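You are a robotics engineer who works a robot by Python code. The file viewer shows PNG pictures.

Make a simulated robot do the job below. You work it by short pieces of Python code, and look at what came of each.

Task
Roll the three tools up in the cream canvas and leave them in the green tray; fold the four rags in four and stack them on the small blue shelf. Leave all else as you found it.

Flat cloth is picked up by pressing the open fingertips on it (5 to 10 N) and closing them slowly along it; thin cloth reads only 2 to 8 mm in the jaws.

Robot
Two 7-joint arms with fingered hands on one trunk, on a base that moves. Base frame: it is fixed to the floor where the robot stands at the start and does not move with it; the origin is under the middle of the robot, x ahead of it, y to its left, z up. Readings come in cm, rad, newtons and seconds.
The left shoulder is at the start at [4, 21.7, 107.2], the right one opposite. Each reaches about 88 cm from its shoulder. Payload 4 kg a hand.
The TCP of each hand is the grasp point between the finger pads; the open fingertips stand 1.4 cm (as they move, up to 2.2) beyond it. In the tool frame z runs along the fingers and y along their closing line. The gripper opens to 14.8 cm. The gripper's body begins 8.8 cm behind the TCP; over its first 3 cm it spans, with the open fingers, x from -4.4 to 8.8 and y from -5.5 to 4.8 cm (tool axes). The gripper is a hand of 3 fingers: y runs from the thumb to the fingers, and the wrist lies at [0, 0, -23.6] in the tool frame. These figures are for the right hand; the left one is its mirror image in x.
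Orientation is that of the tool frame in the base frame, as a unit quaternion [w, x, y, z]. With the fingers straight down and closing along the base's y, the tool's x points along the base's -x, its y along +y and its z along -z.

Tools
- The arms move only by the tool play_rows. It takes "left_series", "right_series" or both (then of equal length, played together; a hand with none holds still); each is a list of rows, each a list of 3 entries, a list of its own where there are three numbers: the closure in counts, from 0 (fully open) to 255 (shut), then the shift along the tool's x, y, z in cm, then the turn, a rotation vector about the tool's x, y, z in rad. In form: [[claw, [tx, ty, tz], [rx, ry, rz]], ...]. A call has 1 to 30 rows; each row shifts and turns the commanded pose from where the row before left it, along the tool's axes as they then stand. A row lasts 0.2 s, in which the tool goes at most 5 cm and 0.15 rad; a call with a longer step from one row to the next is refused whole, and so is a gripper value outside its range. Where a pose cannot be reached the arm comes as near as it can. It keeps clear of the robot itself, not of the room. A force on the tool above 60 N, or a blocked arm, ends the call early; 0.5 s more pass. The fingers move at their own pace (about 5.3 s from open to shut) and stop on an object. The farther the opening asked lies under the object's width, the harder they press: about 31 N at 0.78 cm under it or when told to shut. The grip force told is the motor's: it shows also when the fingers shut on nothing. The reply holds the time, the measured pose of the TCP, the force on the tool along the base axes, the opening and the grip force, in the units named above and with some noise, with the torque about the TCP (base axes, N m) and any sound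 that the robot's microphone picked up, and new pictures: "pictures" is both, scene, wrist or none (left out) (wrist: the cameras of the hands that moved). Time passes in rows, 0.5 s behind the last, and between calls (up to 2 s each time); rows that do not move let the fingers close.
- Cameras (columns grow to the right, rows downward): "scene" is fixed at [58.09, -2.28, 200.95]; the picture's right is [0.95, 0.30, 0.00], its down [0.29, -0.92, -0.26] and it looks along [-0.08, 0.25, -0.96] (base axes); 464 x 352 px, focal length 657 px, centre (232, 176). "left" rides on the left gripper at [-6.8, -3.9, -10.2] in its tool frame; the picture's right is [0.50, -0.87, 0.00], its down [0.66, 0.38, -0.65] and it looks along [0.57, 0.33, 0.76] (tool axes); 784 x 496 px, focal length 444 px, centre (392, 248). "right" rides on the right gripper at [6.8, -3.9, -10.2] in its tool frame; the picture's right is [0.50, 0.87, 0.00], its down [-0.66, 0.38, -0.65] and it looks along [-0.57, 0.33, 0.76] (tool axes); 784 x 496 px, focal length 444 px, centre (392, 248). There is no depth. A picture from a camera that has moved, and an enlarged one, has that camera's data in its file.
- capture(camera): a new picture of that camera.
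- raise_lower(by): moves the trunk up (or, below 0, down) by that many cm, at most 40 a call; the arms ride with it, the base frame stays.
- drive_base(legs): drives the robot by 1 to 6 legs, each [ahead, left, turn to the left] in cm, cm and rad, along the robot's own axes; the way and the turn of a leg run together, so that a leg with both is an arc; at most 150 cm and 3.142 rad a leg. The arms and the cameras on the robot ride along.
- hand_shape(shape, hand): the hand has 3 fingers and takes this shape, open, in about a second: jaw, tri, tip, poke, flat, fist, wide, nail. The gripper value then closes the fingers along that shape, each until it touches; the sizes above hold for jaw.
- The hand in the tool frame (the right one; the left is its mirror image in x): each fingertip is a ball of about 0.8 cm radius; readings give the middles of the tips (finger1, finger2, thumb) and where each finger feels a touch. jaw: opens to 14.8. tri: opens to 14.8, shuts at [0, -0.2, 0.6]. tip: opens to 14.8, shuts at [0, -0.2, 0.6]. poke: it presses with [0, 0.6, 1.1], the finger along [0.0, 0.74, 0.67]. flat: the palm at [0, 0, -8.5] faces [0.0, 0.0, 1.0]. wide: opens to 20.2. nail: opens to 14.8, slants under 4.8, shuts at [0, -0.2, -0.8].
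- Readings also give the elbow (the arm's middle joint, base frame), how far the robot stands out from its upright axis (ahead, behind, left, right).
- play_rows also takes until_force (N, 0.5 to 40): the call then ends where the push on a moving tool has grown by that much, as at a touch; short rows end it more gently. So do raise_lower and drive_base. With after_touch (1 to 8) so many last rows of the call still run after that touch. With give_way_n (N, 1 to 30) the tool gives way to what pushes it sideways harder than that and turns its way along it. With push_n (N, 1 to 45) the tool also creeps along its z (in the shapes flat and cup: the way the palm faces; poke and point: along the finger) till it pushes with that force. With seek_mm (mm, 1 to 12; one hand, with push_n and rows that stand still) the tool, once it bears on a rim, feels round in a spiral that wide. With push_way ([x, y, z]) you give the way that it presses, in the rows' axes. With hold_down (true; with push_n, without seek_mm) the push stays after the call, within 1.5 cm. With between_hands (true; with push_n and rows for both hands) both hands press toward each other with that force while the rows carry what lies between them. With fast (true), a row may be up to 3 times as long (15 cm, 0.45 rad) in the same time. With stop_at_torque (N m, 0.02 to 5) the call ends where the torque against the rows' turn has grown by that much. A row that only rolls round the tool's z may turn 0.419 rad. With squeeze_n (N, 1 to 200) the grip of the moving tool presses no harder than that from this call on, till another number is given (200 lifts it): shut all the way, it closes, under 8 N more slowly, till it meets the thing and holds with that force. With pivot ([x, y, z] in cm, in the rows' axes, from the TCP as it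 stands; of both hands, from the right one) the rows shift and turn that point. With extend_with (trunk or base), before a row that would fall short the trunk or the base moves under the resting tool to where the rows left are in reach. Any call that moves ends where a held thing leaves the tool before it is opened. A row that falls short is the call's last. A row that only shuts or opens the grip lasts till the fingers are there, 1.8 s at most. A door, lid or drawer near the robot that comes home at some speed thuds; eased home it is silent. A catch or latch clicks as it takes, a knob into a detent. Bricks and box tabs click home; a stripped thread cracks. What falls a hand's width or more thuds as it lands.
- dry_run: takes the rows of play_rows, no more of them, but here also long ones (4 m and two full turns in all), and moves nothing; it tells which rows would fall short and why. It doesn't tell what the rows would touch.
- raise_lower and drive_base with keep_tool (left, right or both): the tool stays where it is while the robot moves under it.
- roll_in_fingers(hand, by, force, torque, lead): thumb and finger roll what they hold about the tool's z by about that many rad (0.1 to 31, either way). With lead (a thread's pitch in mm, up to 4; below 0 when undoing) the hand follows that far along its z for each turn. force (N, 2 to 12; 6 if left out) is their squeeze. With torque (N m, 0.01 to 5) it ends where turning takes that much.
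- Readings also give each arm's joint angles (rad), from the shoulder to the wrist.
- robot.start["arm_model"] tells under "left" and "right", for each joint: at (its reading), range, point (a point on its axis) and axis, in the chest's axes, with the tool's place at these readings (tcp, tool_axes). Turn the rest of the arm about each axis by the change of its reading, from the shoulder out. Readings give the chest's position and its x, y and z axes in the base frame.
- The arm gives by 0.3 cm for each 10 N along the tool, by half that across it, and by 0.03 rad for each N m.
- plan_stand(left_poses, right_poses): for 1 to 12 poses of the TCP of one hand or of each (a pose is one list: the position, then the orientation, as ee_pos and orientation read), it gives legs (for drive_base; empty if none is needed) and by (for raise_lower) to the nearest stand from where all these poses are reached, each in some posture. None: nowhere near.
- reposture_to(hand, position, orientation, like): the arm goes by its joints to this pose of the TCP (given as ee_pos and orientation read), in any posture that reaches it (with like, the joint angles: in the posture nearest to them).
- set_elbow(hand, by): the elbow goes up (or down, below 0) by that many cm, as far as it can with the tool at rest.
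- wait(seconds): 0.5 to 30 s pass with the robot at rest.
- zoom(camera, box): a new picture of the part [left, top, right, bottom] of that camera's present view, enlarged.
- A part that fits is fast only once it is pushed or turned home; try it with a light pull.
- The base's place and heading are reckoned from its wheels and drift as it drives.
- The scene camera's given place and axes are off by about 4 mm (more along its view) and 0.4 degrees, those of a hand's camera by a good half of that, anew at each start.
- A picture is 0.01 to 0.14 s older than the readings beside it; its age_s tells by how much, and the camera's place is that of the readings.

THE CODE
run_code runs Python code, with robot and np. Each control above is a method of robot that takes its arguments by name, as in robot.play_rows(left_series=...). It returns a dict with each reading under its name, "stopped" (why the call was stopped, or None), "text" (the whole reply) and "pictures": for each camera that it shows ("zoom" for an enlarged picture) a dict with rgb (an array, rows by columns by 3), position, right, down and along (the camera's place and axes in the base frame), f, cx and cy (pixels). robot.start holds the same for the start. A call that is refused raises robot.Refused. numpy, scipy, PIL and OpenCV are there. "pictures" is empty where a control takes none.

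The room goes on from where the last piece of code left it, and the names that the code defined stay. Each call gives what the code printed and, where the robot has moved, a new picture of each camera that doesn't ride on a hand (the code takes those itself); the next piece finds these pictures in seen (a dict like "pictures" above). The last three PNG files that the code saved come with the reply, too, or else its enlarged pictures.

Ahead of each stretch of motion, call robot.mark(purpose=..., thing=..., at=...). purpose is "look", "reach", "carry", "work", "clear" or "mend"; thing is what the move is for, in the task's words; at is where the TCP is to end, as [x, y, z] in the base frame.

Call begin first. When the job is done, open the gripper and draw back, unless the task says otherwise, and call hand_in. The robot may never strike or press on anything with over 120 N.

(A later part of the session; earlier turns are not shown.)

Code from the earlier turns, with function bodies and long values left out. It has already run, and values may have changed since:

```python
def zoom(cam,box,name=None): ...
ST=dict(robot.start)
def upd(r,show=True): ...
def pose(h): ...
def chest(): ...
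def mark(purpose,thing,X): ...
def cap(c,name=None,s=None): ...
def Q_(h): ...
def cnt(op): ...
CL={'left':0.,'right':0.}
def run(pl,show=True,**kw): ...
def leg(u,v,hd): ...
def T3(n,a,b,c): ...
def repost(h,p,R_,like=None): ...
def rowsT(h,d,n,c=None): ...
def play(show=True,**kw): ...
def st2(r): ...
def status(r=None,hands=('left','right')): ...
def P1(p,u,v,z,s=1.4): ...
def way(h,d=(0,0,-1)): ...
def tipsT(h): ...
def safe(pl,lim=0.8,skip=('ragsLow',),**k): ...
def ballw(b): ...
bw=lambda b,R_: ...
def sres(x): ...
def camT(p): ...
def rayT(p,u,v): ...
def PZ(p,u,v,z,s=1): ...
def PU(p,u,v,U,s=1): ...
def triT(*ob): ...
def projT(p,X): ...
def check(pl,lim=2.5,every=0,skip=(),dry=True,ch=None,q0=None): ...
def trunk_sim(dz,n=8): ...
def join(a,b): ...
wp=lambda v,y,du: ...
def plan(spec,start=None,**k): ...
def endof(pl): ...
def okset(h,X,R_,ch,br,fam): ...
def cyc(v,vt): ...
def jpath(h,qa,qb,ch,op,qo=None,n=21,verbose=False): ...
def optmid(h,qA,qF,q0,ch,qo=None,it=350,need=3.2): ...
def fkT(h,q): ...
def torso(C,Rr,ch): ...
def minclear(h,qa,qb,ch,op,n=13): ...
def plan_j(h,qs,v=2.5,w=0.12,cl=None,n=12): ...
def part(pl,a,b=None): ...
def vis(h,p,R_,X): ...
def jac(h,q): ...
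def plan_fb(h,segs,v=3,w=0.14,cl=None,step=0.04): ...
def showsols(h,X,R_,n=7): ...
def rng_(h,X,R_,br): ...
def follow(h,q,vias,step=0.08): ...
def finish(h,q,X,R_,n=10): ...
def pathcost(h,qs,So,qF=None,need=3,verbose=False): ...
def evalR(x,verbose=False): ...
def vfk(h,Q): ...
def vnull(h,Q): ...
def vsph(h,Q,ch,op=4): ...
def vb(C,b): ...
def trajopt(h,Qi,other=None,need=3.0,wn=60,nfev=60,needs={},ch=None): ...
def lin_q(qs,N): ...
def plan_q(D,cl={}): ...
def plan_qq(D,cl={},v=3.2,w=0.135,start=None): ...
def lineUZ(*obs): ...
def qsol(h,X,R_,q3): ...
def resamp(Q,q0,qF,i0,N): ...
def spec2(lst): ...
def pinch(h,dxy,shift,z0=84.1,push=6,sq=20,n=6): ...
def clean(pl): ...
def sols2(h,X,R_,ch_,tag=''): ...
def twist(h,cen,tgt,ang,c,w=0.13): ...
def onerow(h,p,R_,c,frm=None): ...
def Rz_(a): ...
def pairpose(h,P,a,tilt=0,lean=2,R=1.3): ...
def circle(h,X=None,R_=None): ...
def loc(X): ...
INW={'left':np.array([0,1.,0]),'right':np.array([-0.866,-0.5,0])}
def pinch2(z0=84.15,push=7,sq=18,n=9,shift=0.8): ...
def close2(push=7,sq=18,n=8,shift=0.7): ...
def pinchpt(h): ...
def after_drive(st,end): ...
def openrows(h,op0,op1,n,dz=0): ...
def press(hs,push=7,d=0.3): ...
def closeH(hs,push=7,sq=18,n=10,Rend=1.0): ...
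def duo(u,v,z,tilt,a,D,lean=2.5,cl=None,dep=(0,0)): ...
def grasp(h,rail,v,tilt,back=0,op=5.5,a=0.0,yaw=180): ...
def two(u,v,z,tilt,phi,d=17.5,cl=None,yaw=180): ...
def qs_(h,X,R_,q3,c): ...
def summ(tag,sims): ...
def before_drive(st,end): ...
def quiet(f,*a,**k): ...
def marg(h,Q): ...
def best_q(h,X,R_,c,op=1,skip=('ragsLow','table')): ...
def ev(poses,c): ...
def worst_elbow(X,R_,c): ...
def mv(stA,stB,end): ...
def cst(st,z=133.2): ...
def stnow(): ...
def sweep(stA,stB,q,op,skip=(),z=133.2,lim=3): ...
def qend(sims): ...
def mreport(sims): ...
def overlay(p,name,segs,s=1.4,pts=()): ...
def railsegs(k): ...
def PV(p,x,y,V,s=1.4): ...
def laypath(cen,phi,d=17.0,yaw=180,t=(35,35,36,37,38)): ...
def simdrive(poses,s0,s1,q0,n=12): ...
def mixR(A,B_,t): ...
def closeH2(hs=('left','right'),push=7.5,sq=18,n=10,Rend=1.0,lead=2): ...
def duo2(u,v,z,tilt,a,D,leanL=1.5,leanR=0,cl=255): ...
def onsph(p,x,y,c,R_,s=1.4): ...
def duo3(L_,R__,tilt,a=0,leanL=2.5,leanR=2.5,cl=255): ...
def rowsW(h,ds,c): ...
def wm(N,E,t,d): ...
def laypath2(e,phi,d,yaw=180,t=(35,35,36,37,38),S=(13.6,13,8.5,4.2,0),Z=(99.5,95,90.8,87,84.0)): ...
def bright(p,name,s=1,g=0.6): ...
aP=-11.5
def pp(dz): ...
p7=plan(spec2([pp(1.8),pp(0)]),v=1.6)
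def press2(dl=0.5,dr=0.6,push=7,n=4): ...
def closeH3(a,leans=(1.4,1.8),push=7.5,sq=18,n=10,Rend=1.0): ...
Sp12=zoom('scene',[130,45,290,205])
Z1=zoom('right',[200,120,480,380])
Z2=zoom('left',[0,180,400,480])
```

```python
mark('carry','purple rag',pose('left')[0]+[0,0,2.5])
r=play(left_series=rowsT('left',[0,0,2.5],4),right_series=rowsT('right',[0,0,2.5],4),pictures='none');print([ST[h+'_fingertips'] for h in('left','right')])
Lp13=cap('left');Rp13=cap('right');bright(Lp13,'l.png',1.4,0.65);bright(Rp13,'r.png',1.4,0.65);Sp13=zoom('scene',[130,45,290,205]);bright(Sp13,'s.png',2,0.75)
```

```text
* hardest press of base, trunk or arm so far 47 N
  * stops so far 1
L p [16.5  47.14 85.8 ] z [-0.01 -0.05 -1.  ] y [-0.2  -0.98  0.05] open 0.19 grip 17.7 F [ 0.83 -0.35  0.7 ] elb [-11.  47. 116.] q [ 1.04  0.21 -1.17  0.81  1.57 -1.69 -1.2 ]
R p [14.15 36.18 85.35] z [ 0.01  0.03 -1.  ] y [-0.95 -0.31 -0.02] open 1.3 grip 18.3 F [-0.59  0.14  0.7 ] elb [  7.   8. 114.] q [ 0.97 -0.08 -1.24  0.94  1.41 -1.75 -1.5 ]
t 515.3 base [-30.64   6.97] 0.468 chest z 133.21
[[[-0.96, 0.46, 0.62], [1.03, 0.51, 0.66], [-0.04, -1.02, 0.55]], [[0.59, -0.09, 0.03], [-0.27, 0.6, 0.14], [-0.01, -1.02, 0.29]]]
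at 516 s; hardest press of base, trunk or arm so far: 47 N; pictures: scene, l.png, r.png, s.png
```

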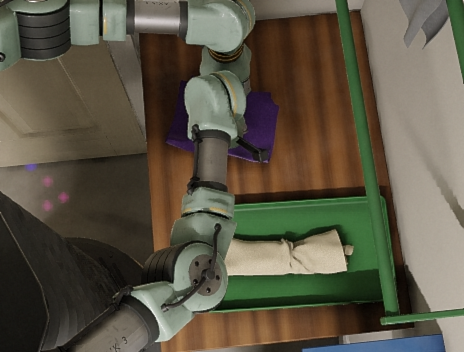

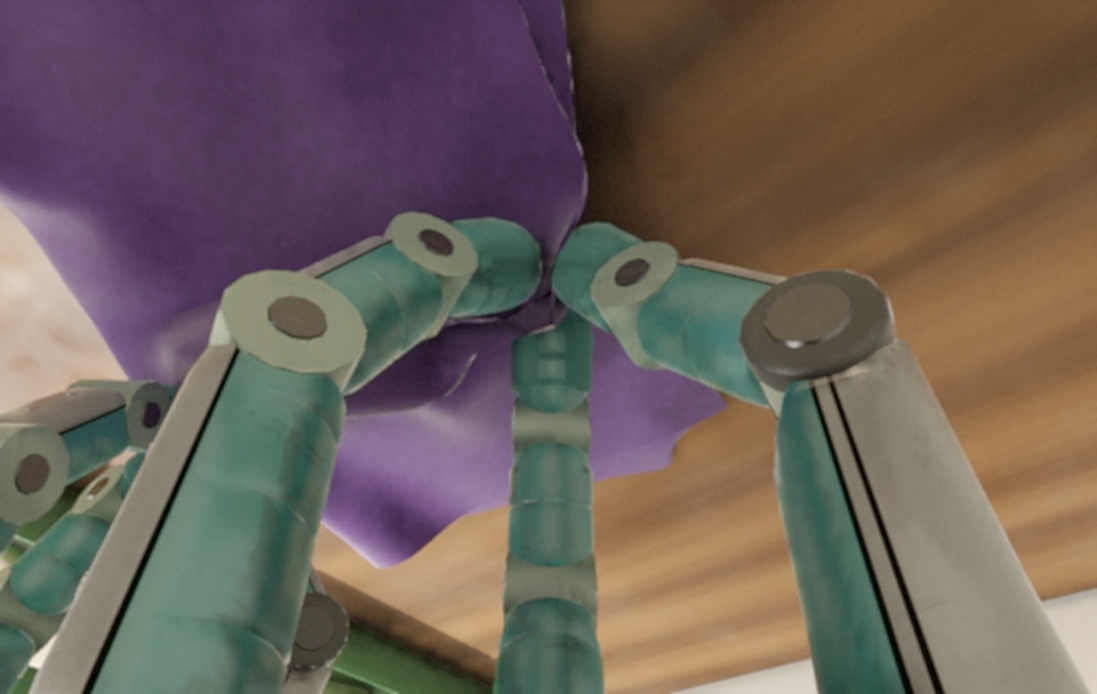

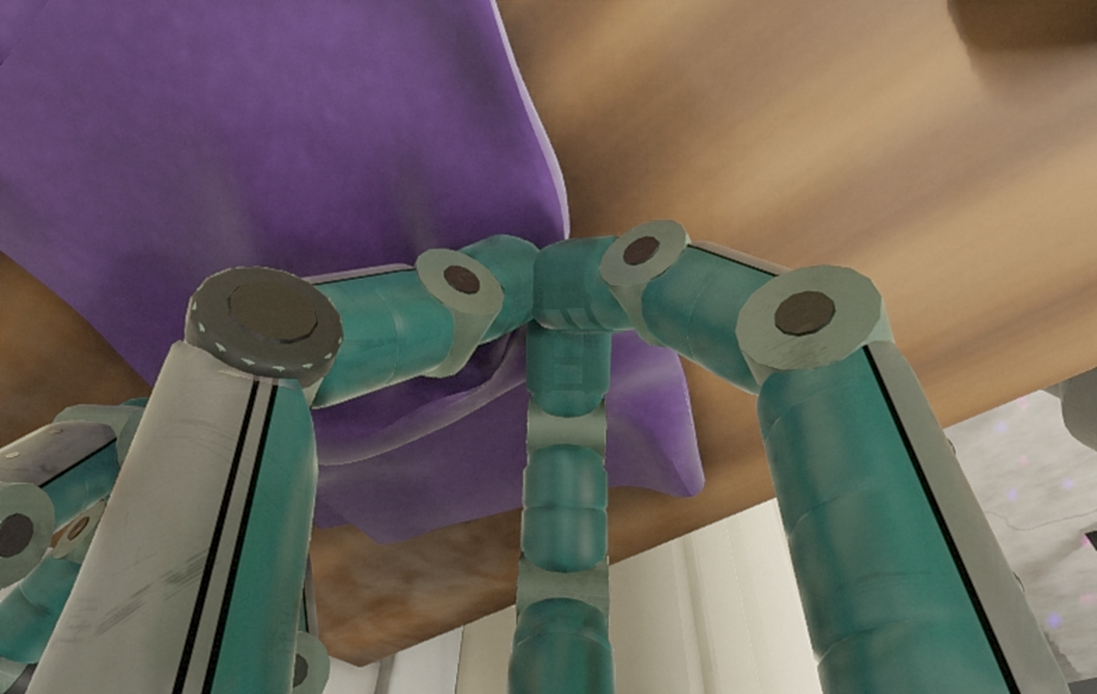

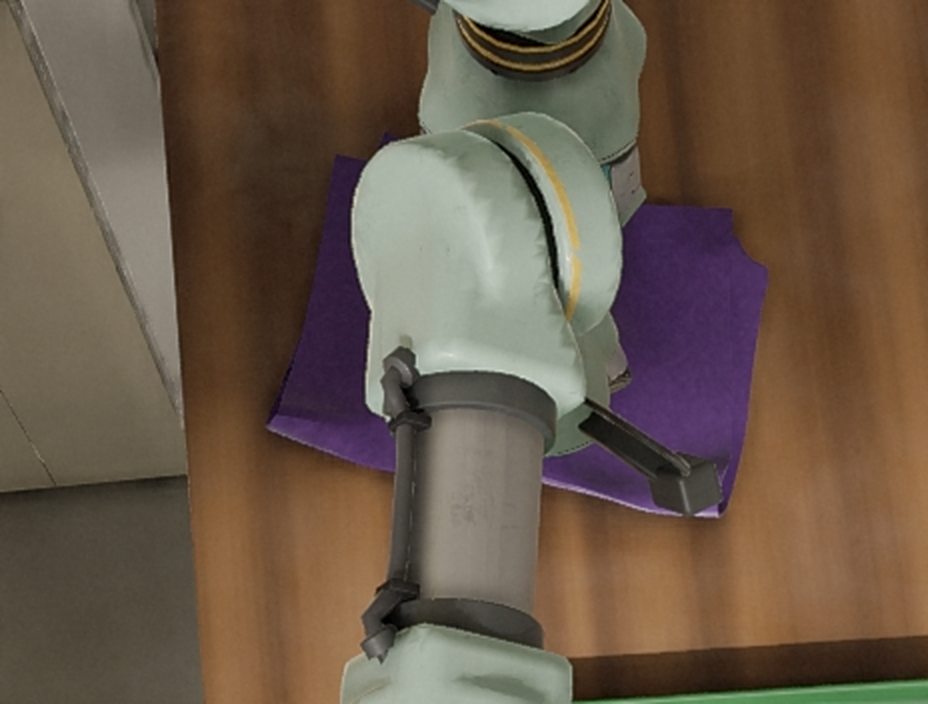

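```python
r=play(left_series=rowsT('left',[0.4,-0.7,3.5],4),right_series=rowsT('right',[0.4,-0.7,3.5],4),pictures='none');print([ST[h+'_fingertips'] for h in('left','right')])
Lp14=cap('left');Rp14=cap('right');bright(Lp14,'l.png',1.4,0.65);bright(Rp14,'r.png',1.4,0.65);Sp14=zoom('scene',[130,45,290,205]);bright(Sp14,'s.png',2,0.75)
```

```text
* hardest press of base, trunk or arm so far 47 N
  * stops so far 1
L p [16.83 46.44 89.36] z [-0.01 -0.05 -1.  ] y [-0.2  -0.98  0.05] open 0.19 grip 18.3 F [ 1.07 -0.56 -0.2 ] elb [-11.  48. 117.] q [ 1.08  0.25 -1.16  0.92  1.63 -1.8  -1.08]
R p [14.61 35.5  88.9 ] z [ 0.01  0.03 -1.  ] y [-0.95 -0.31 -0.02] open 1.18 grip 18.2 F [-0.92 -0.37  0.3 ] elb [  9.   7. 115.] q [ 1.   -0.03 -1.23  1.07  1.5  -1.87 -1.4 ]
t 517.0 base [-30.64   6.97] 0.468 chest z 133.21
[[[-0.96, 0.46, 0.62], [1.03, 0.51, 0.66], [-0.04, -1.02, 0.55]], [[0.55, -0.11, 0.14], [-0.27, 0.6, 0.14], [-0.01, -1.03, 0.38]]]
at 517 s; hardest press of base, trunk or arm so far: 47 N; pictures: scene, l.png, r.png, s.png
```

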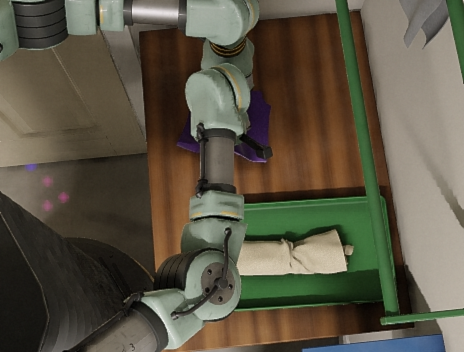

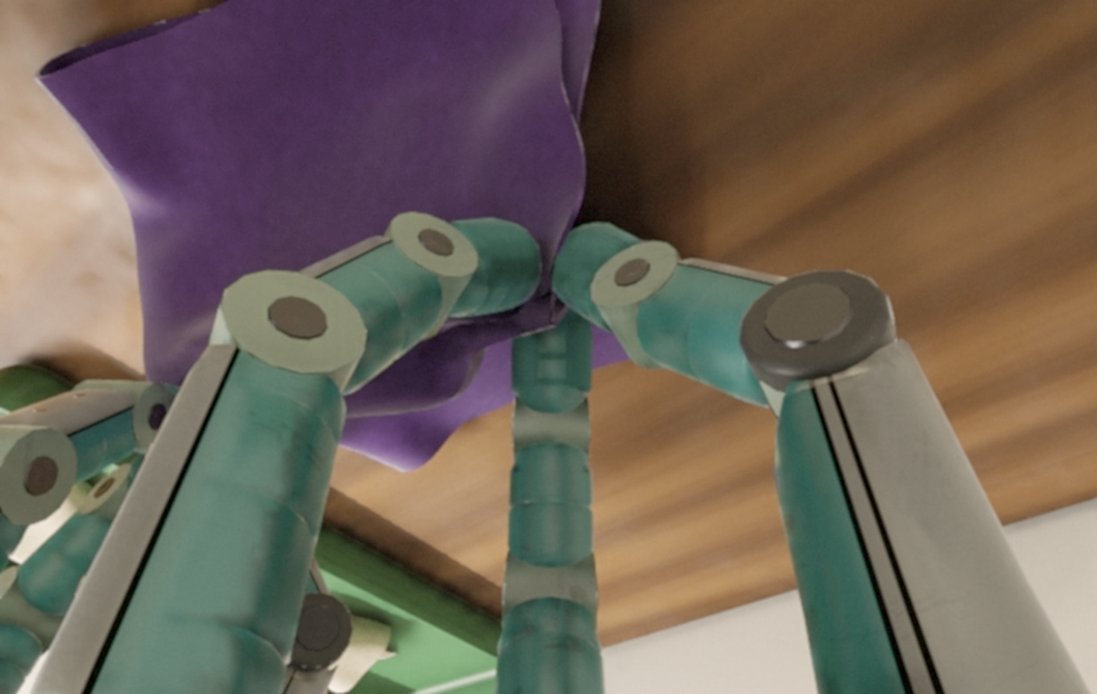

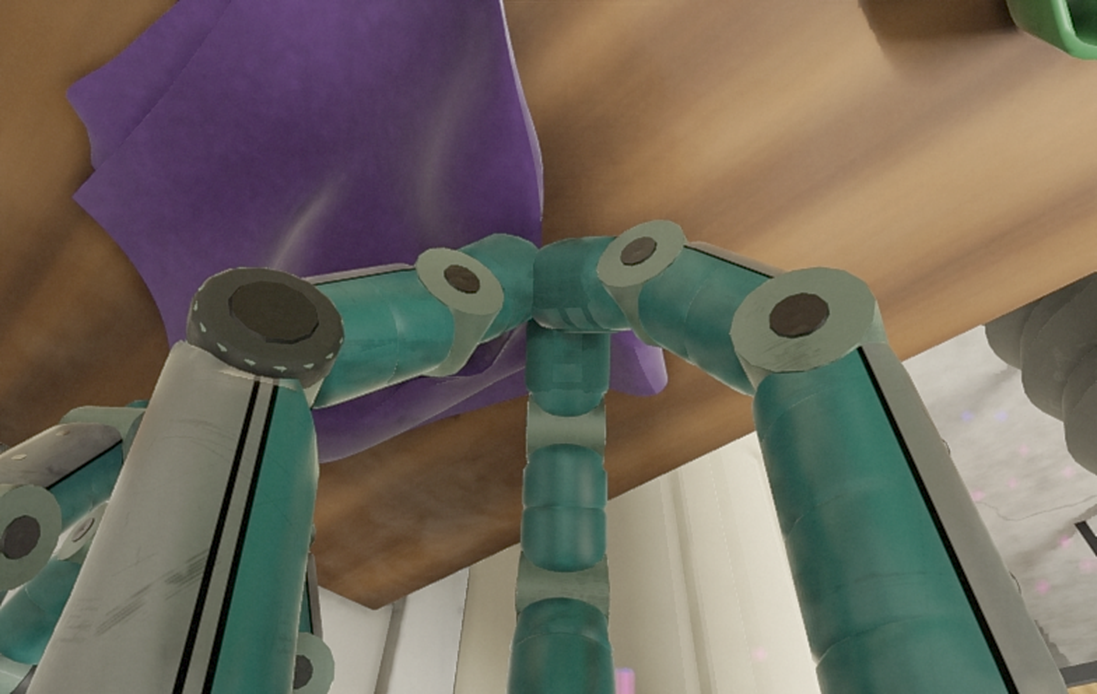

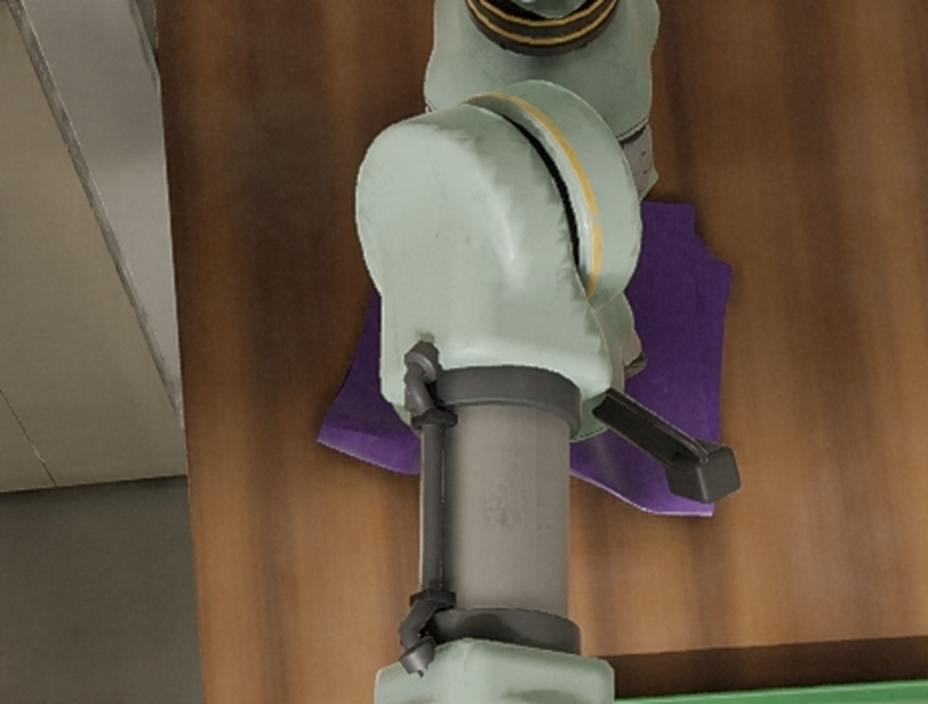

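```python
DD=np.linalg.norm(pinchpt('left')-pinchpt('right'));print(DD,pinchpt('left'),pinchpt('right'))
stD=(-31.2,6.0,-0.2)
W=[duo2(19,36,96.5,3,-4,DD,2.8,2.3),duo2(21.5,28,104,18,12,DD,2.8,2.6),duo2(22,23,113.5,44,27,DD,2.8,2.6)]
pb=plan(spec2(W),v=2.6);s9=check(pb,dry=True,skip=('table',),lim=3.5);mreport(s9)
print([worst_elbow(pb['left']['ps'][i],pb['left']['Rs'][i],chest()) for i in range(0,len(pb['left']['ps']),2)])
sweep(stnow(),stD,qend(s9),1,lim=5);C=mv(stnow(),stD,endof(pb));print(C['left'][0],C['right'][0])
```

```text
10.414802006380295 [16.76 45.93 88.74] [14.77 35.71 88.65]
left 14 rows; end q [ 1.38  0.16 -1.44  1.96  1.46 -2.25  0.88] elb [ -6.07  46.92 126.89] maxerr 0.0 close: {}
right 14 rows; end q [ 1.14  0.66 -1.12  2.25  1.37 -2.14 -1.62] elb [ 17.15 -15.58 121.57] maxerr 0.02 close: {'railLow': ('cam', 2.6, 10)}
dry: ['every row is in reach']
arm-arm (1.4, 'wrist', 'wrist', 14)
    left min margin 0.56 joint 4 row 14
    right min margin 0.27 joint 4 row 14
[{'wallL': ('elbow', 5.2, -1.8), 'handle': ('elbow', 4.7, -1.0)}, {'wallL': ('elbow', 4.7, -1.7), 'handle': ('elbow', 5.0, -0.9)}, {'wallL': ('elbow', 4.6, -1.7), 'handle': ('elbow', 5.8, -0.9)}, {'wallL': ('elbow', 3.6, -1.7), 'handle': ('elbow', 5.4, -0.9)}, {'wallL': ('elbow', 3.2, -1.6), 'handle': ('elbow', 5.3, -0.9)}, {'wallL': ('elbow', 3.5, -1.6), 'handle': ('elbow', 5.7, -0.9)}, {'wallL': ('elbow', 5.0, -1.6), 'handle': ('elbow', 6.9, -1.0)}, {'wallL': ('elbow', 7.3, -1.6), 'handle': ('elbow', 8.7, -1.1)}]
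sweep {('right', 'railLow'): ('cam', 3.7, 0.12), ('right', 'bracket'): ('cam', 4.1, 0.29)}
[ 20.72  -8.31 113.91] [ 18.74 -19.29 113.6 ]
at 517 s; hardest press of base, trunk or arm so far: 47 N; pictures: scene
```

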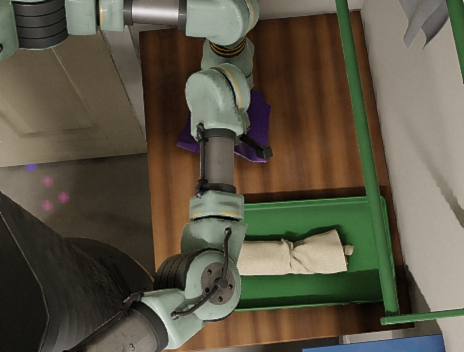

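```python
mark('carry','purple rag',W[-1]['left'][0])
r=run(part(pb,0,5),pictures='none');print([ST[h+'_fingertips'] for h in('left','right')])
Lp15=cap('left');Rp15=cap('right');bright(Lp15,'l.png',1.4,0.65);bright(Rp15,'r.png',1.4,0.65)
```

```text
* hardest press of base, trunk or arm so far 47 N
  * stops so far 1
L p [19.26 40.63 97.82] z [ 0.07 -0.05 -1.  ] y [-0.05 -1.    0.05] open 0.19 grip 17.8 F [0.45 0.03 0.2 ] elb [-10.  49. 120.] q [ 1.17  0.25 -1.18  1.19  1.74 -1.93 -0.63]
R p [18.91 29.49 97.48] z [ 0.07  0.04 -1.  ] y [-0.88 -0.46 -0.08] open 1.18 grip 17.9 F [ 0.01 -0.22  0.6 ] elb [ 14.   1. 118.] q [ 1.12  0.2  -1.22  1.42  1.72 -2.08 -1.35]
t 519.2 base [-30.64   6.97] 0.468 chest z 133.21
[[[-0.96, 0.46, 0.62], [1.03, 0.51, 0.66], [-0.02, -0.92, 0.58]], [[0.55, -0.11, 0.14], [-0.27, 0.6, 0.14], [0.02, -0.98, 0.28]]]
at 519 s; hardest press of base, trunk or arm so far: 47 N; pictures: scene, l.png, r.png
```

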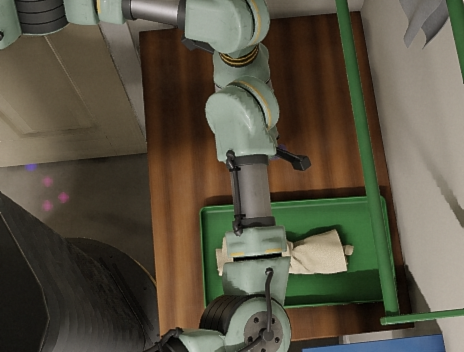

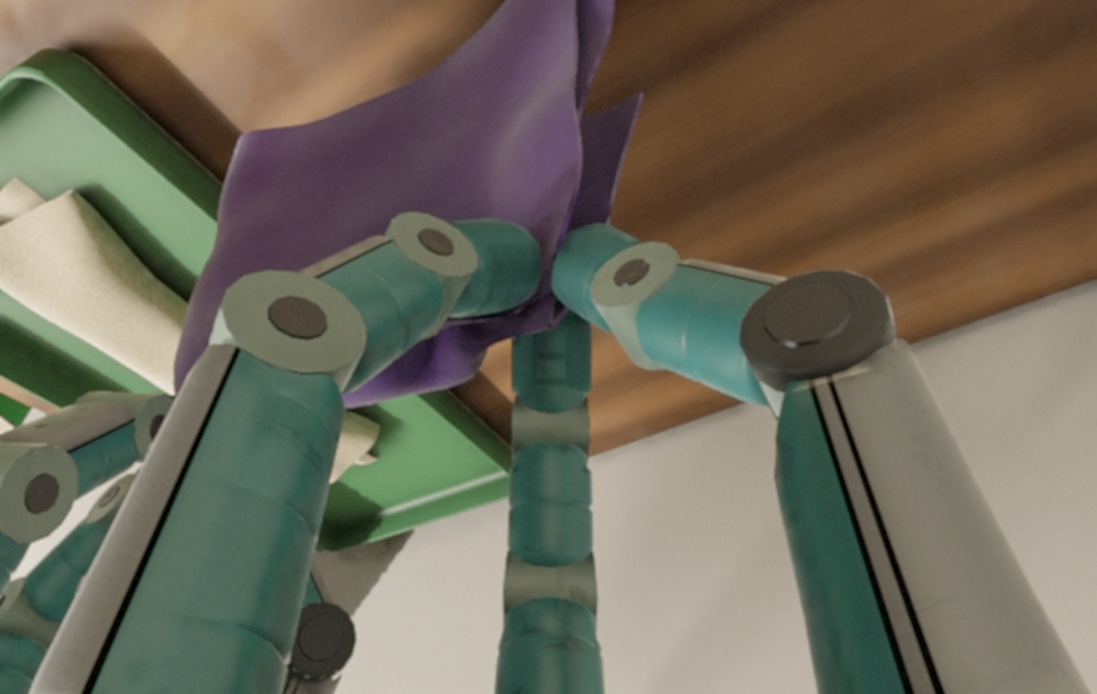

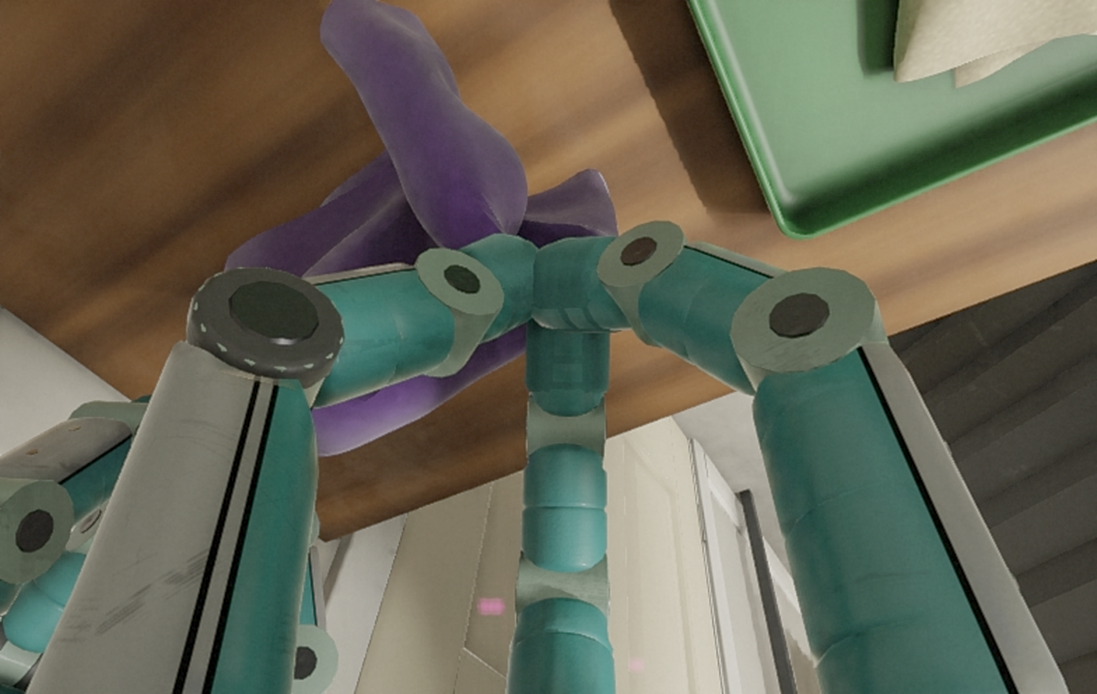

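```python
r=run(part(pb,5),pictures='none');Lp16=cap('left');Rp16=cap('right')
if not r['stopped']:
    sweep(stnow(),stD,{h:Q_(h) for h in('left','right')},1,lim=4)
    mark('carry','purple rag',C['left'][0])
    r=robot.drive_base(legs=[leg(*stD)]);upd(r)
print([ST[h+'_fingertips'] for h in('left','right')],pinchpt('left'),pinchpt('right'))
Lp17=cap('left');Rp17=cap('right');bright(Lp17,'l.png',1.4,0.7);bright(Rp17,'r.png',1.4,0.7)
```

```text
* hardest press of base, trunk or arm so far 47 N
  * stops so far 1
L p [ 18.94  27.76 113.81] z [ 0.64  0.28 -0.72] y [ 0.45 -0.89  0.05] open 0.19 grip 18.3 F [ 0.93 -0.61  3.  ] elb [ -6.  47. 127.] q [ 1.4   0.16 -1.46  1.98  1.47 -2.25  0.9 ]
R p [ 24.34  17.96 113.51] z [ 0.6   0.34 -0.72] y [-0.34 -0.7  -0.62] open 1.18 grip 18.0 F [ 1.75 -1.5   2.2 ] elb [ 17. -16. 122.] q [ 1.16  0.66 -1.14  2.26  1.38 -2.14 -1.6 ]
t 524.9 base [-30.64   6.97] 0.468 chest z 133.24
sweep {}
  * hardest press of base, trunk or arm so far 47 N
  * stops so far 1
L p [ 20.68  -8.14 113.87] z [ 0.68 -0.17 -0.72] y [-0.19 -0.98  0.05] open 0.19 grip 18.2 F [-0.14 -0.59  3.1 ] elb [ 13.  22. 127.] q [ 1.4   0.16 -1.46  1.97  1.47 -2.25  0.9 ]
R p [ 18.93 -19.18 113.49] z [ 0.69 -0.09 -0.72] y [-0.7  -0.35 -0.62] open 0.93 grip 18.0 F [ 0.89 -2.01  1.7 ] elb [ -8. -41. 122.] q [ 1.15  0.66 -1.13  2.26  1.38 -2.14 -1.61]
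t 527.9 base [-31.03   5.99] -0.191 chest z 133.24
[[[-0.88, 0.56, 0.63], [1.03, 0.51, 0.66], [0.06, -0.73, 0.49]], [[0.59, -0.07, 0.14], [-0.21, 0.53, 0.17], [0.02, -0.88, 0.34]]] [ 21.07  -8.78 113.49] [ 19.21 -19.06 113.39]
at 528 s; hardest press of base, trunk or arm so far: 47 N; pictures: scene, l.png, r.png
```

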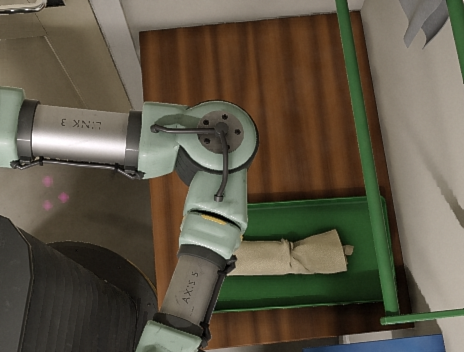

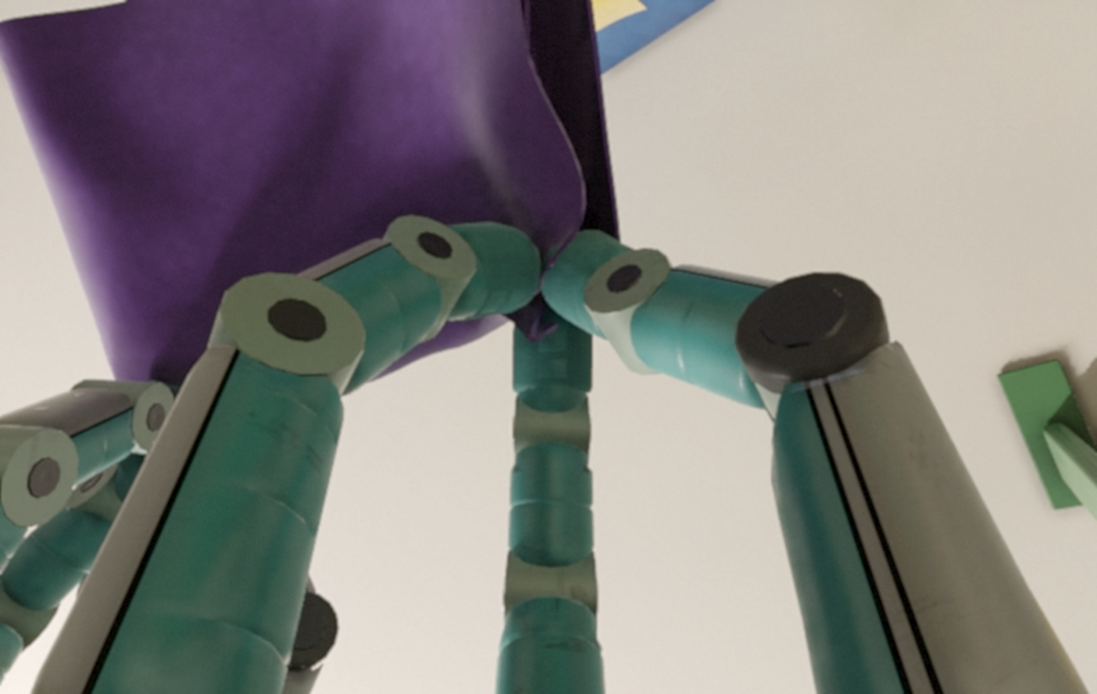

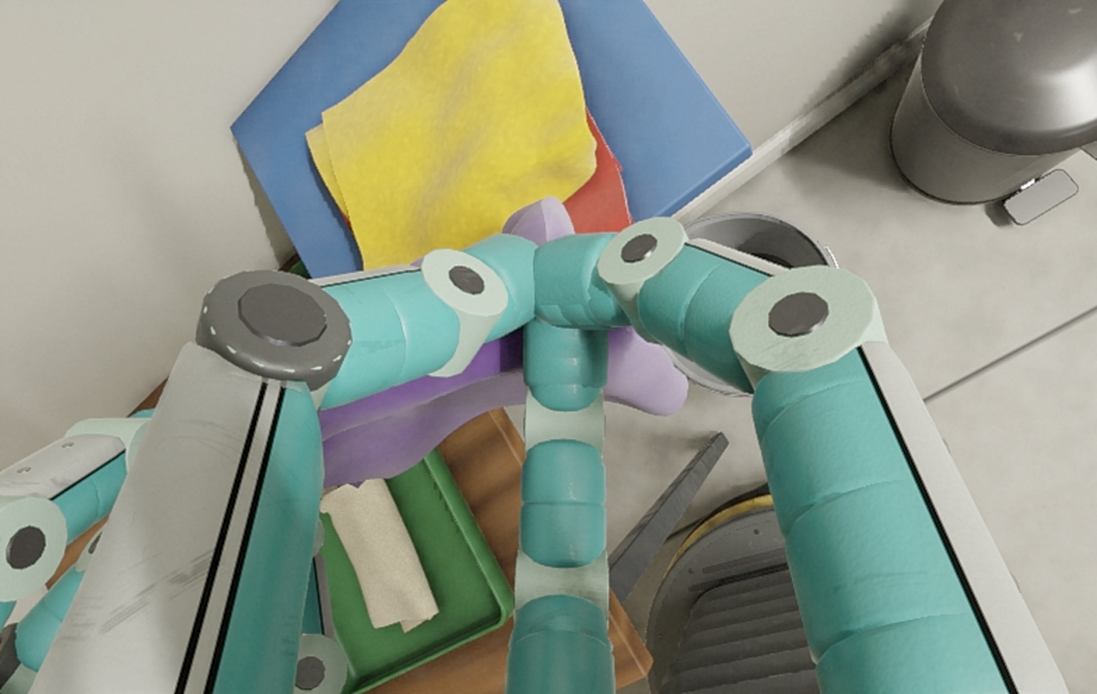

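```python
pr=pinchpt('right');pl_=pinchpt('left')
X,er=triT((Lp17,0,24,1.4),(Rp17,678,405,1.4));print('near R',(X-pr).round(1),er)
print('far R',[(onsph(Rp17,550,198,pr,R_)-pr).round(1) for R_ in(10.5,11.5)])
print('near bottom edge mid',[(onsph(Rp17,x,y,(pr+pl_)/2,R_)-(pr+pl_)/2).round(1) for x,y,R_ in((470,420,12),(380,478,12.3))])
print('shelf',PZ(Rp17,231,128,95.7,1.4).round(1),PZ(Rp17,751,149,95.7,1.4).round(1),'yellow',[PZ(Rp17,x,y,97,1.4).round(1) for x,y in((323,112),(305,133),(420,30),(560,10),(597,155))])
Z1=zoom('left',[300,120,500,280]);bright(Z1,'z1.png',1,0.55);Z2=zoom('right',[200,120,500,360]);bright(Z2,'z2.png',1.2,0.7)
```

```text
near R [ -3.2   1.3 -11. ] [0.06, 0.06]
far R [array([ 5.4,  0.6, -9. ]), array([ 5.8,  0.8, -9.9])]
near bottom edge mid [array([ -0.2,   4.2, -11.2]), array([-0.3,  8.1, -9.2])]
shelf [45.9 -1.3 95.7] [ 23.9 -25.4  95.7] yellow [array([40.5, -8.4, 97. ]), array([40.4, -6.7, 97. ]), array([ 39.7, -15.8,  97. ]), array([ 34.8, -22.2,  97. ]), array([ 27.8, -19.8,  97. ])]
at 529 s; hardest press of base, trunk or arm so far: 47 N; pictures: z1.png, z2.png
```

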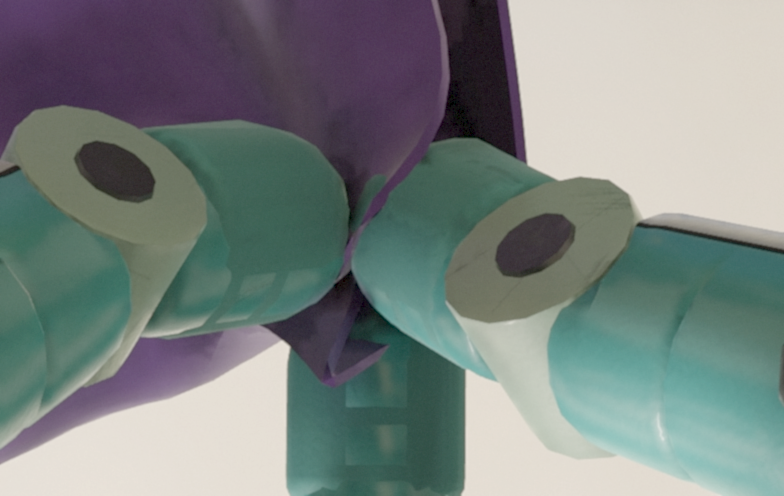

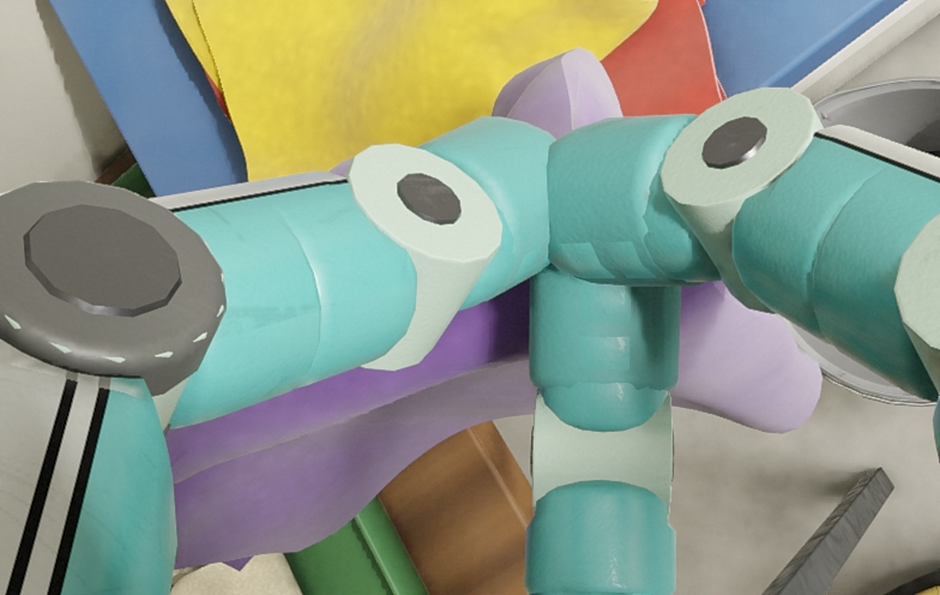

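```python
vL,vR=-9.0,-19.05
Ws=[duo3((32,vL,112.2),(31.5,vR,112.4),45,-3,2.9,2.8),duo3((38.5,vL,110.3),(39.6,vR,110.6),45,4,2.9,2.8),duo3((38.5,vL,107.5),(39.6,vR,107.9),44,4,2.9,2.8),duo3((36,vL,107.1),(36.2,vR,107.5),43,1,2.9,2.8),
    duo3((33.6,vL,105.2),(33.4,vR,105.4),41,-1,2.9,2.8),duo3((31.4,vL,102.8),(30.8,vR,102.8),40,-2,2.9,2.8),duo3((29.8,vL,101.2),(29.0,vR,101.1),39,-3,2.9,2.8),duo3((28.8,vL,100.3),(27.9,vR,100.1),38,-3,2.9,2.8)]
pA=plan(spec2(Ws[:3]),v=2.4,blend=0.3);pB=plan(spec2(Ws[3:]),v=1.5,blend=0.3,start=endof(pA));p10=join(pA,pB)
s10=check(p10,skip=('table','stack'),lim=3);mreport(s10);print(len(pA['left']['rows']),len(pB['left']['rows']))
mark('carry','purple rag',Ws[-1]['left'][0])
r=run(pA,pictures='none');print([ST[h+'_fingertips'] for h in('left','right')])
Lp18=cap('left');Rp18=cap('right');bright(Lp18,'l.png',1.4,0.7);bright(Rp18,'r.png',1.4,0.8)
```

```text
left 22 rows; end q [ 1.18  0.11 -1.46  1.49  1.09 -1.82  0.51] elb [ 10.23  20.96 119.6 ] maxerr 0.02 close: {}
right 22 rows; end q [ 0.94  0.54 -1.09  1.72  1.03 -1.54 -2.31] elb [ -7.76 -37.57 115.1 ] maxerr 0.02 close: {}
dry: ['every row is in reach']
arm-arm (1.0, 'wrist', 'wrist', 7)
    left min margin 0.42 joint 2 row 11
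    right min margin 0.24 joint 7 row 11
11 11
  * hardest press of base, trunk or arm so far 47 N
  * stops so far 1
L p [ 38.03  -8.46 107.88] z [ 0.7   0.01 -0.72] y [ 0.07 -1.    0.05] open 0.19 grip 18.0 F [ 1.93 -0.06  3.3 ] elb [ 11.  18. 125.] q [ 1.32  0.02 -1.41  1.18  1.05 -1.73  0.4 ]
R p [ 39.38 -19.25 108.01] z [ 0.69  0.08 -0.72] y [-0.59 -0.51 -0.63] open 0.93 grip 18.0 F [ 0.85 -2.1   2.6 ] elb [ -2. -34. 121.] q [ 1.15  0.4  -1.05  1.32  1.1  -1.29 -2.73]
t 532.0 base [-31.03   5.99] -0.191 chest z 133.24
[[[-0.88, 0.56, 0.63], [1.03, 0.51, 0.66], [0.06, -0.73, 0.49]], [[0.59, -0.07, 0.14], [-0.32, 0.44, 0.25], [0.02, -0.88, 0.34]]]
at 532 s; hardest press of base, trunk or arm so far: 47 N; pictures: scene, l.png, r.png
```

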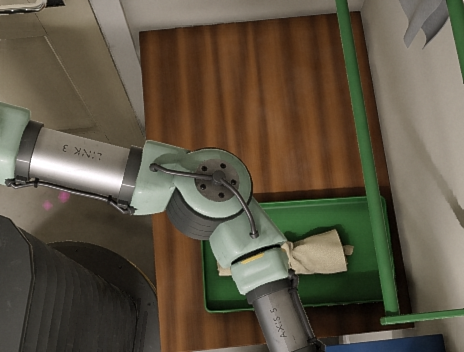

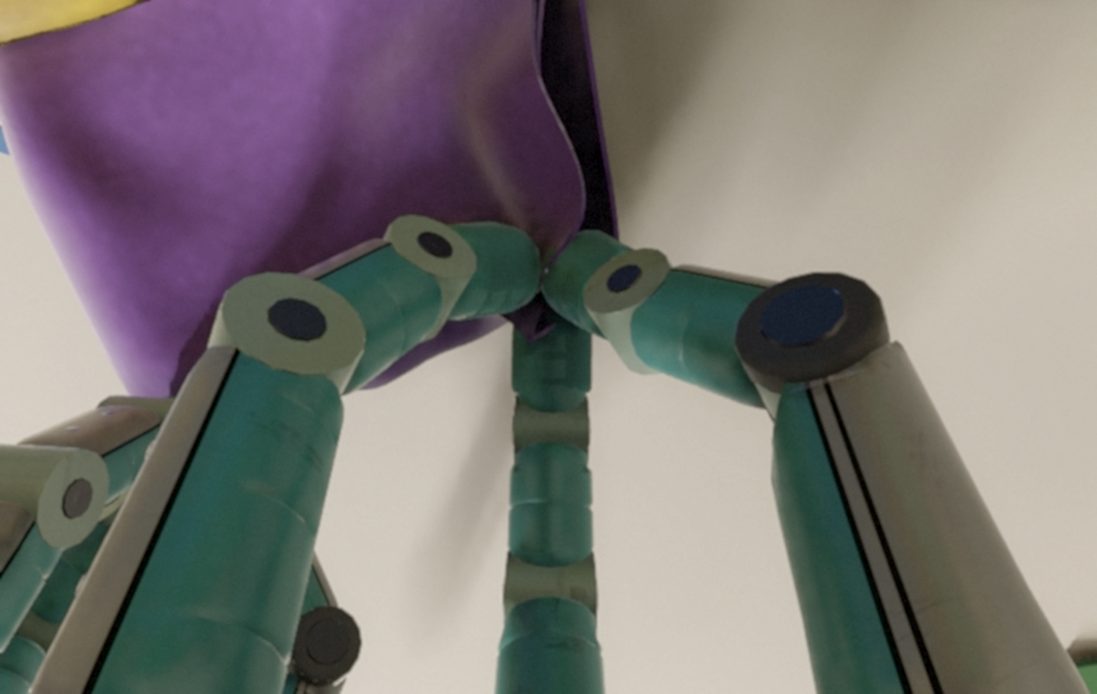

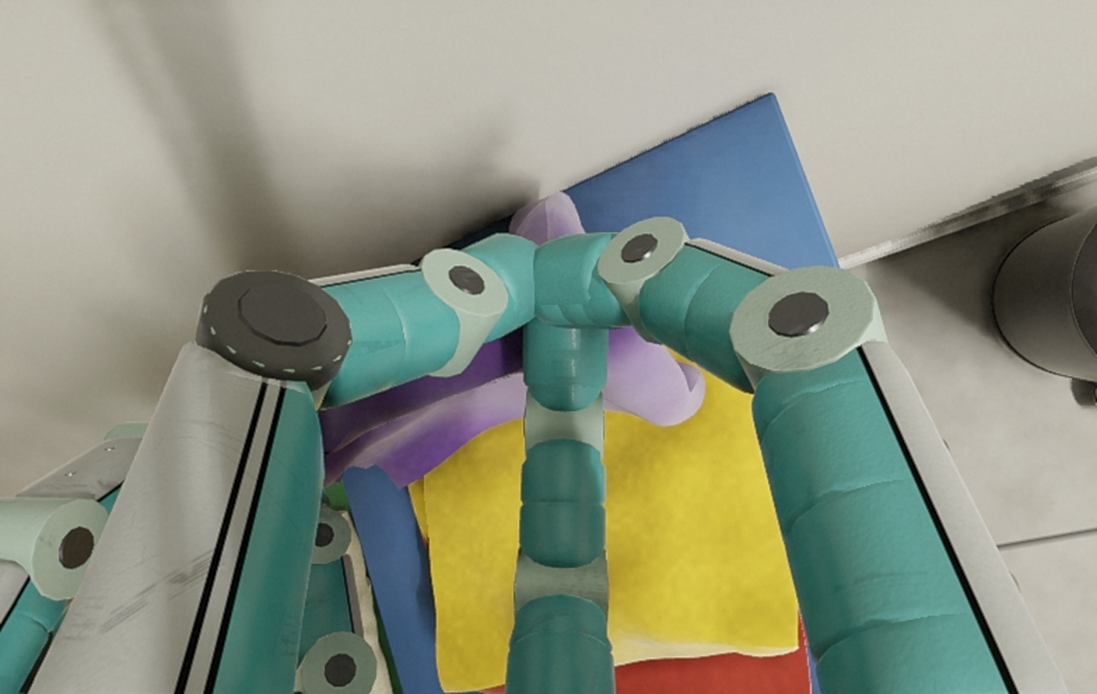

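```python
print([PZ(Rp18,x,y,97.2,1.4).round(1) for x,y in((670,425),(520,420),(400,487))])
r=run(part(pB,0,8),pictures='none')
Lp19=cap('left');Rp19=cap('right');bright(Lp19,'l.png',1.4,0.7);bright(Rp19,'r.png',1.4,0.8);print(pinchpt('left'),pinchpt('right'))
```

```text
[array([ 35.6, -18.2,  97.2]), array([ 37.5, -12.4,  97.2]), array([36.2, -5.7, 97.2])]
  * hardest press of base, trunk or arm so far 47 N
  * stops so far 1
L p [ 30.79  -8.38 103.01] z [ 0.64 -0.06 -0.77] y [-0.04 -1.    0.05] open 0.19 grip 18.0 F [ 1.5  -1.07  3.1 ] elb [ 11.  21. 121.] q [ 1.22  0.1  -1.43  1.46  1.1  -1.83  0.49]
R p [ 30.35 -19.2  102.69] z [ 0.64  0.01 -0.77] y [-0.68 -0.45 -0.58] open 0.93 grip 17.7 F [ 1.65 -2.    2.3 ] elb [ -6. -37. 117.] q [ 1.    0.52 -1.08  1.68  1.04 -1.52 -2.35]
t 534.4 base [-31.03   5.99] -0.191 chest z 133.15
[ 31.24  -8.95 102.59] [ 30.67 -19.01 102.58]
at 534 s; hardest press of base, trunk or arm so far: 47 N; pictures: scene, l.png, r.png
```

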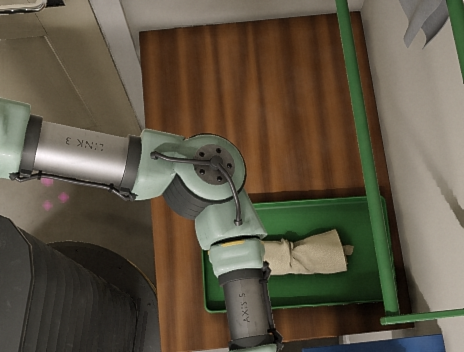

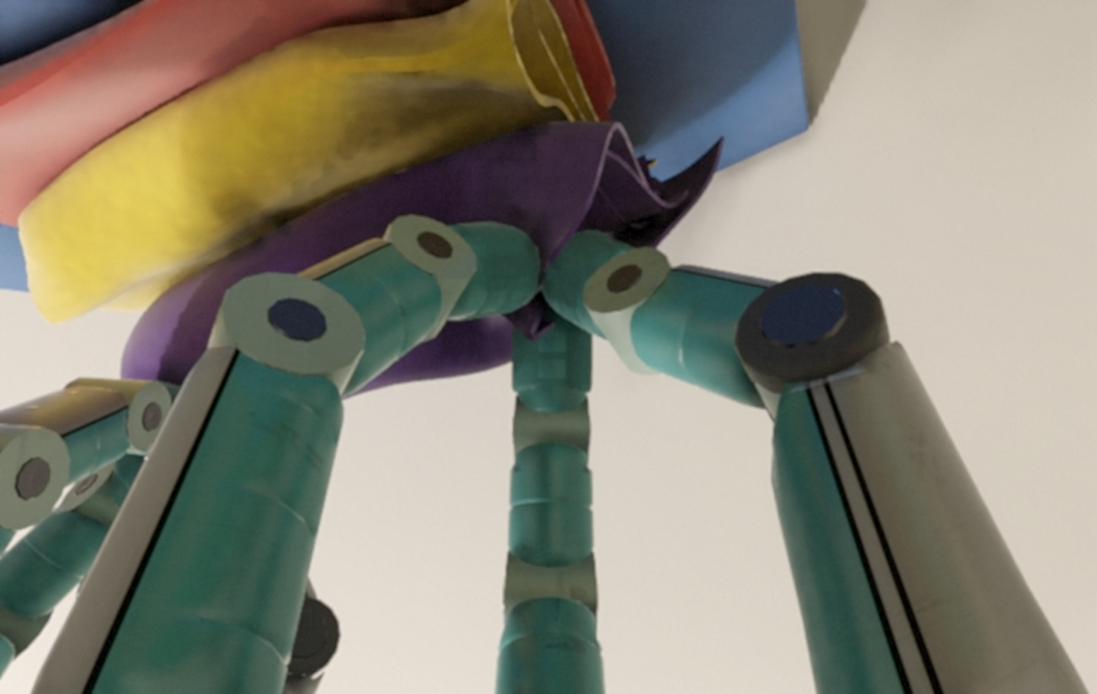

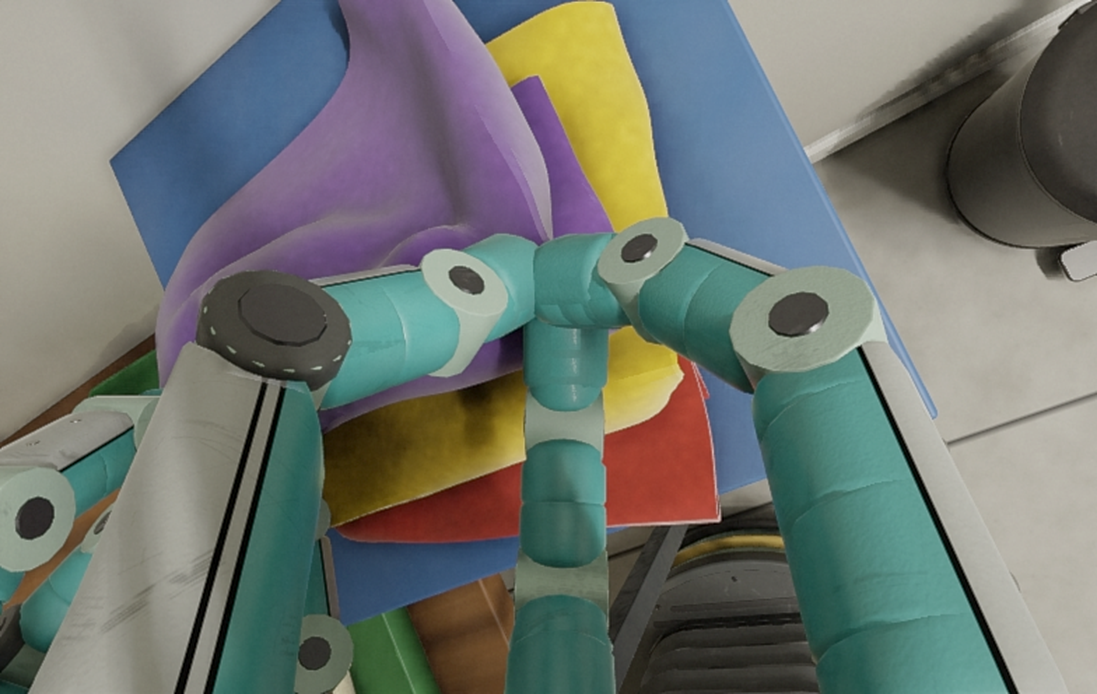

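```python
print([PZ(Rp19,x,y,97.5,1.4).round(1) for x,y in((535,77),(345,55),(160,330))],'red',PZ(Rp19,720,520,97,1.4).round(1))
Ws=[duo3((28.8,-9.5,101.2),(28.2,-19.6,101.0),39,-3,2.9,2.8),duo3((27.0,-9.9,100.3),(26.3,-20.0,99.9),38,-3,2.9,2.8)]
pC=plan(spec2(Ws),v=1.3,blend=0.3);check(pC,skip=('table','stack'),lim=1.5,dry=False)
r=run(pC,until_force=6,pictures='none')
Lp20=cap('left');Rp20=cap('right');bright(Lp20,'l.png',1.4,0.7);bright(Rp20,'r.png',1.4,0.8);print(pinchpt('left'),pinchpt('right'))
```

```text
[array([ 37.2, -19.9,  97.5]), array([ 41.4, -14.7,  97.5]), array([37.4, -2.2, 97.5])] red [ 23.5 -19.2  97. ]
left 6 rows; end q [ 1.16  0.09 -1.45  1.53  1.1  -1.89  0.58] elb [  9.98  20.22 119.01] maxerr 0.01 close: {}
right 6 rows; end q [ 0.92  0.59 -1.09  1.79  1.03 -1.54 -2.29] elb [ -9.04 -38.99 115.04] maxerr 0.01 close: {}
arm-arm (1.2, 'wrist', 'wrist', 0)
  * hardest press of base, trunk or arm so far 47 N
  * stops so far 1
L p [ 26.53  -9.3  100.69] z [ 0.61 -0.07 -0.79] y [-0.05 -1.    0.05] open 0.19 grip 16.9 F [ 1.   -0.97  3.4 ] elb [ 10.  21. 119.] q [ 1.17  0.1  -1.47  1.55  1.11 -1.9   0.61]
R p [ 25.96 -20.16 100.03] z [ 0.62  0.   -0.78] y [-0.71 -0.43 -0.56] open 0.93 grip 18.3 F [ 1.12 -2.22  2.4 ] elb [ -9. -39. 115.] q [ 0.92  0.6  -1.1   1.81  1.02 -1.55 -2.26]
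t 537.3 base [-31.03   5.99] -0.191 chest z 133.19
[ 26.98  -9.89 100.23] [ 26.27 -19.98  99.91]
at 537 s; hardest press of base, trunk or arm so far: 47 N; pictures: scene, l.png, r.png
```

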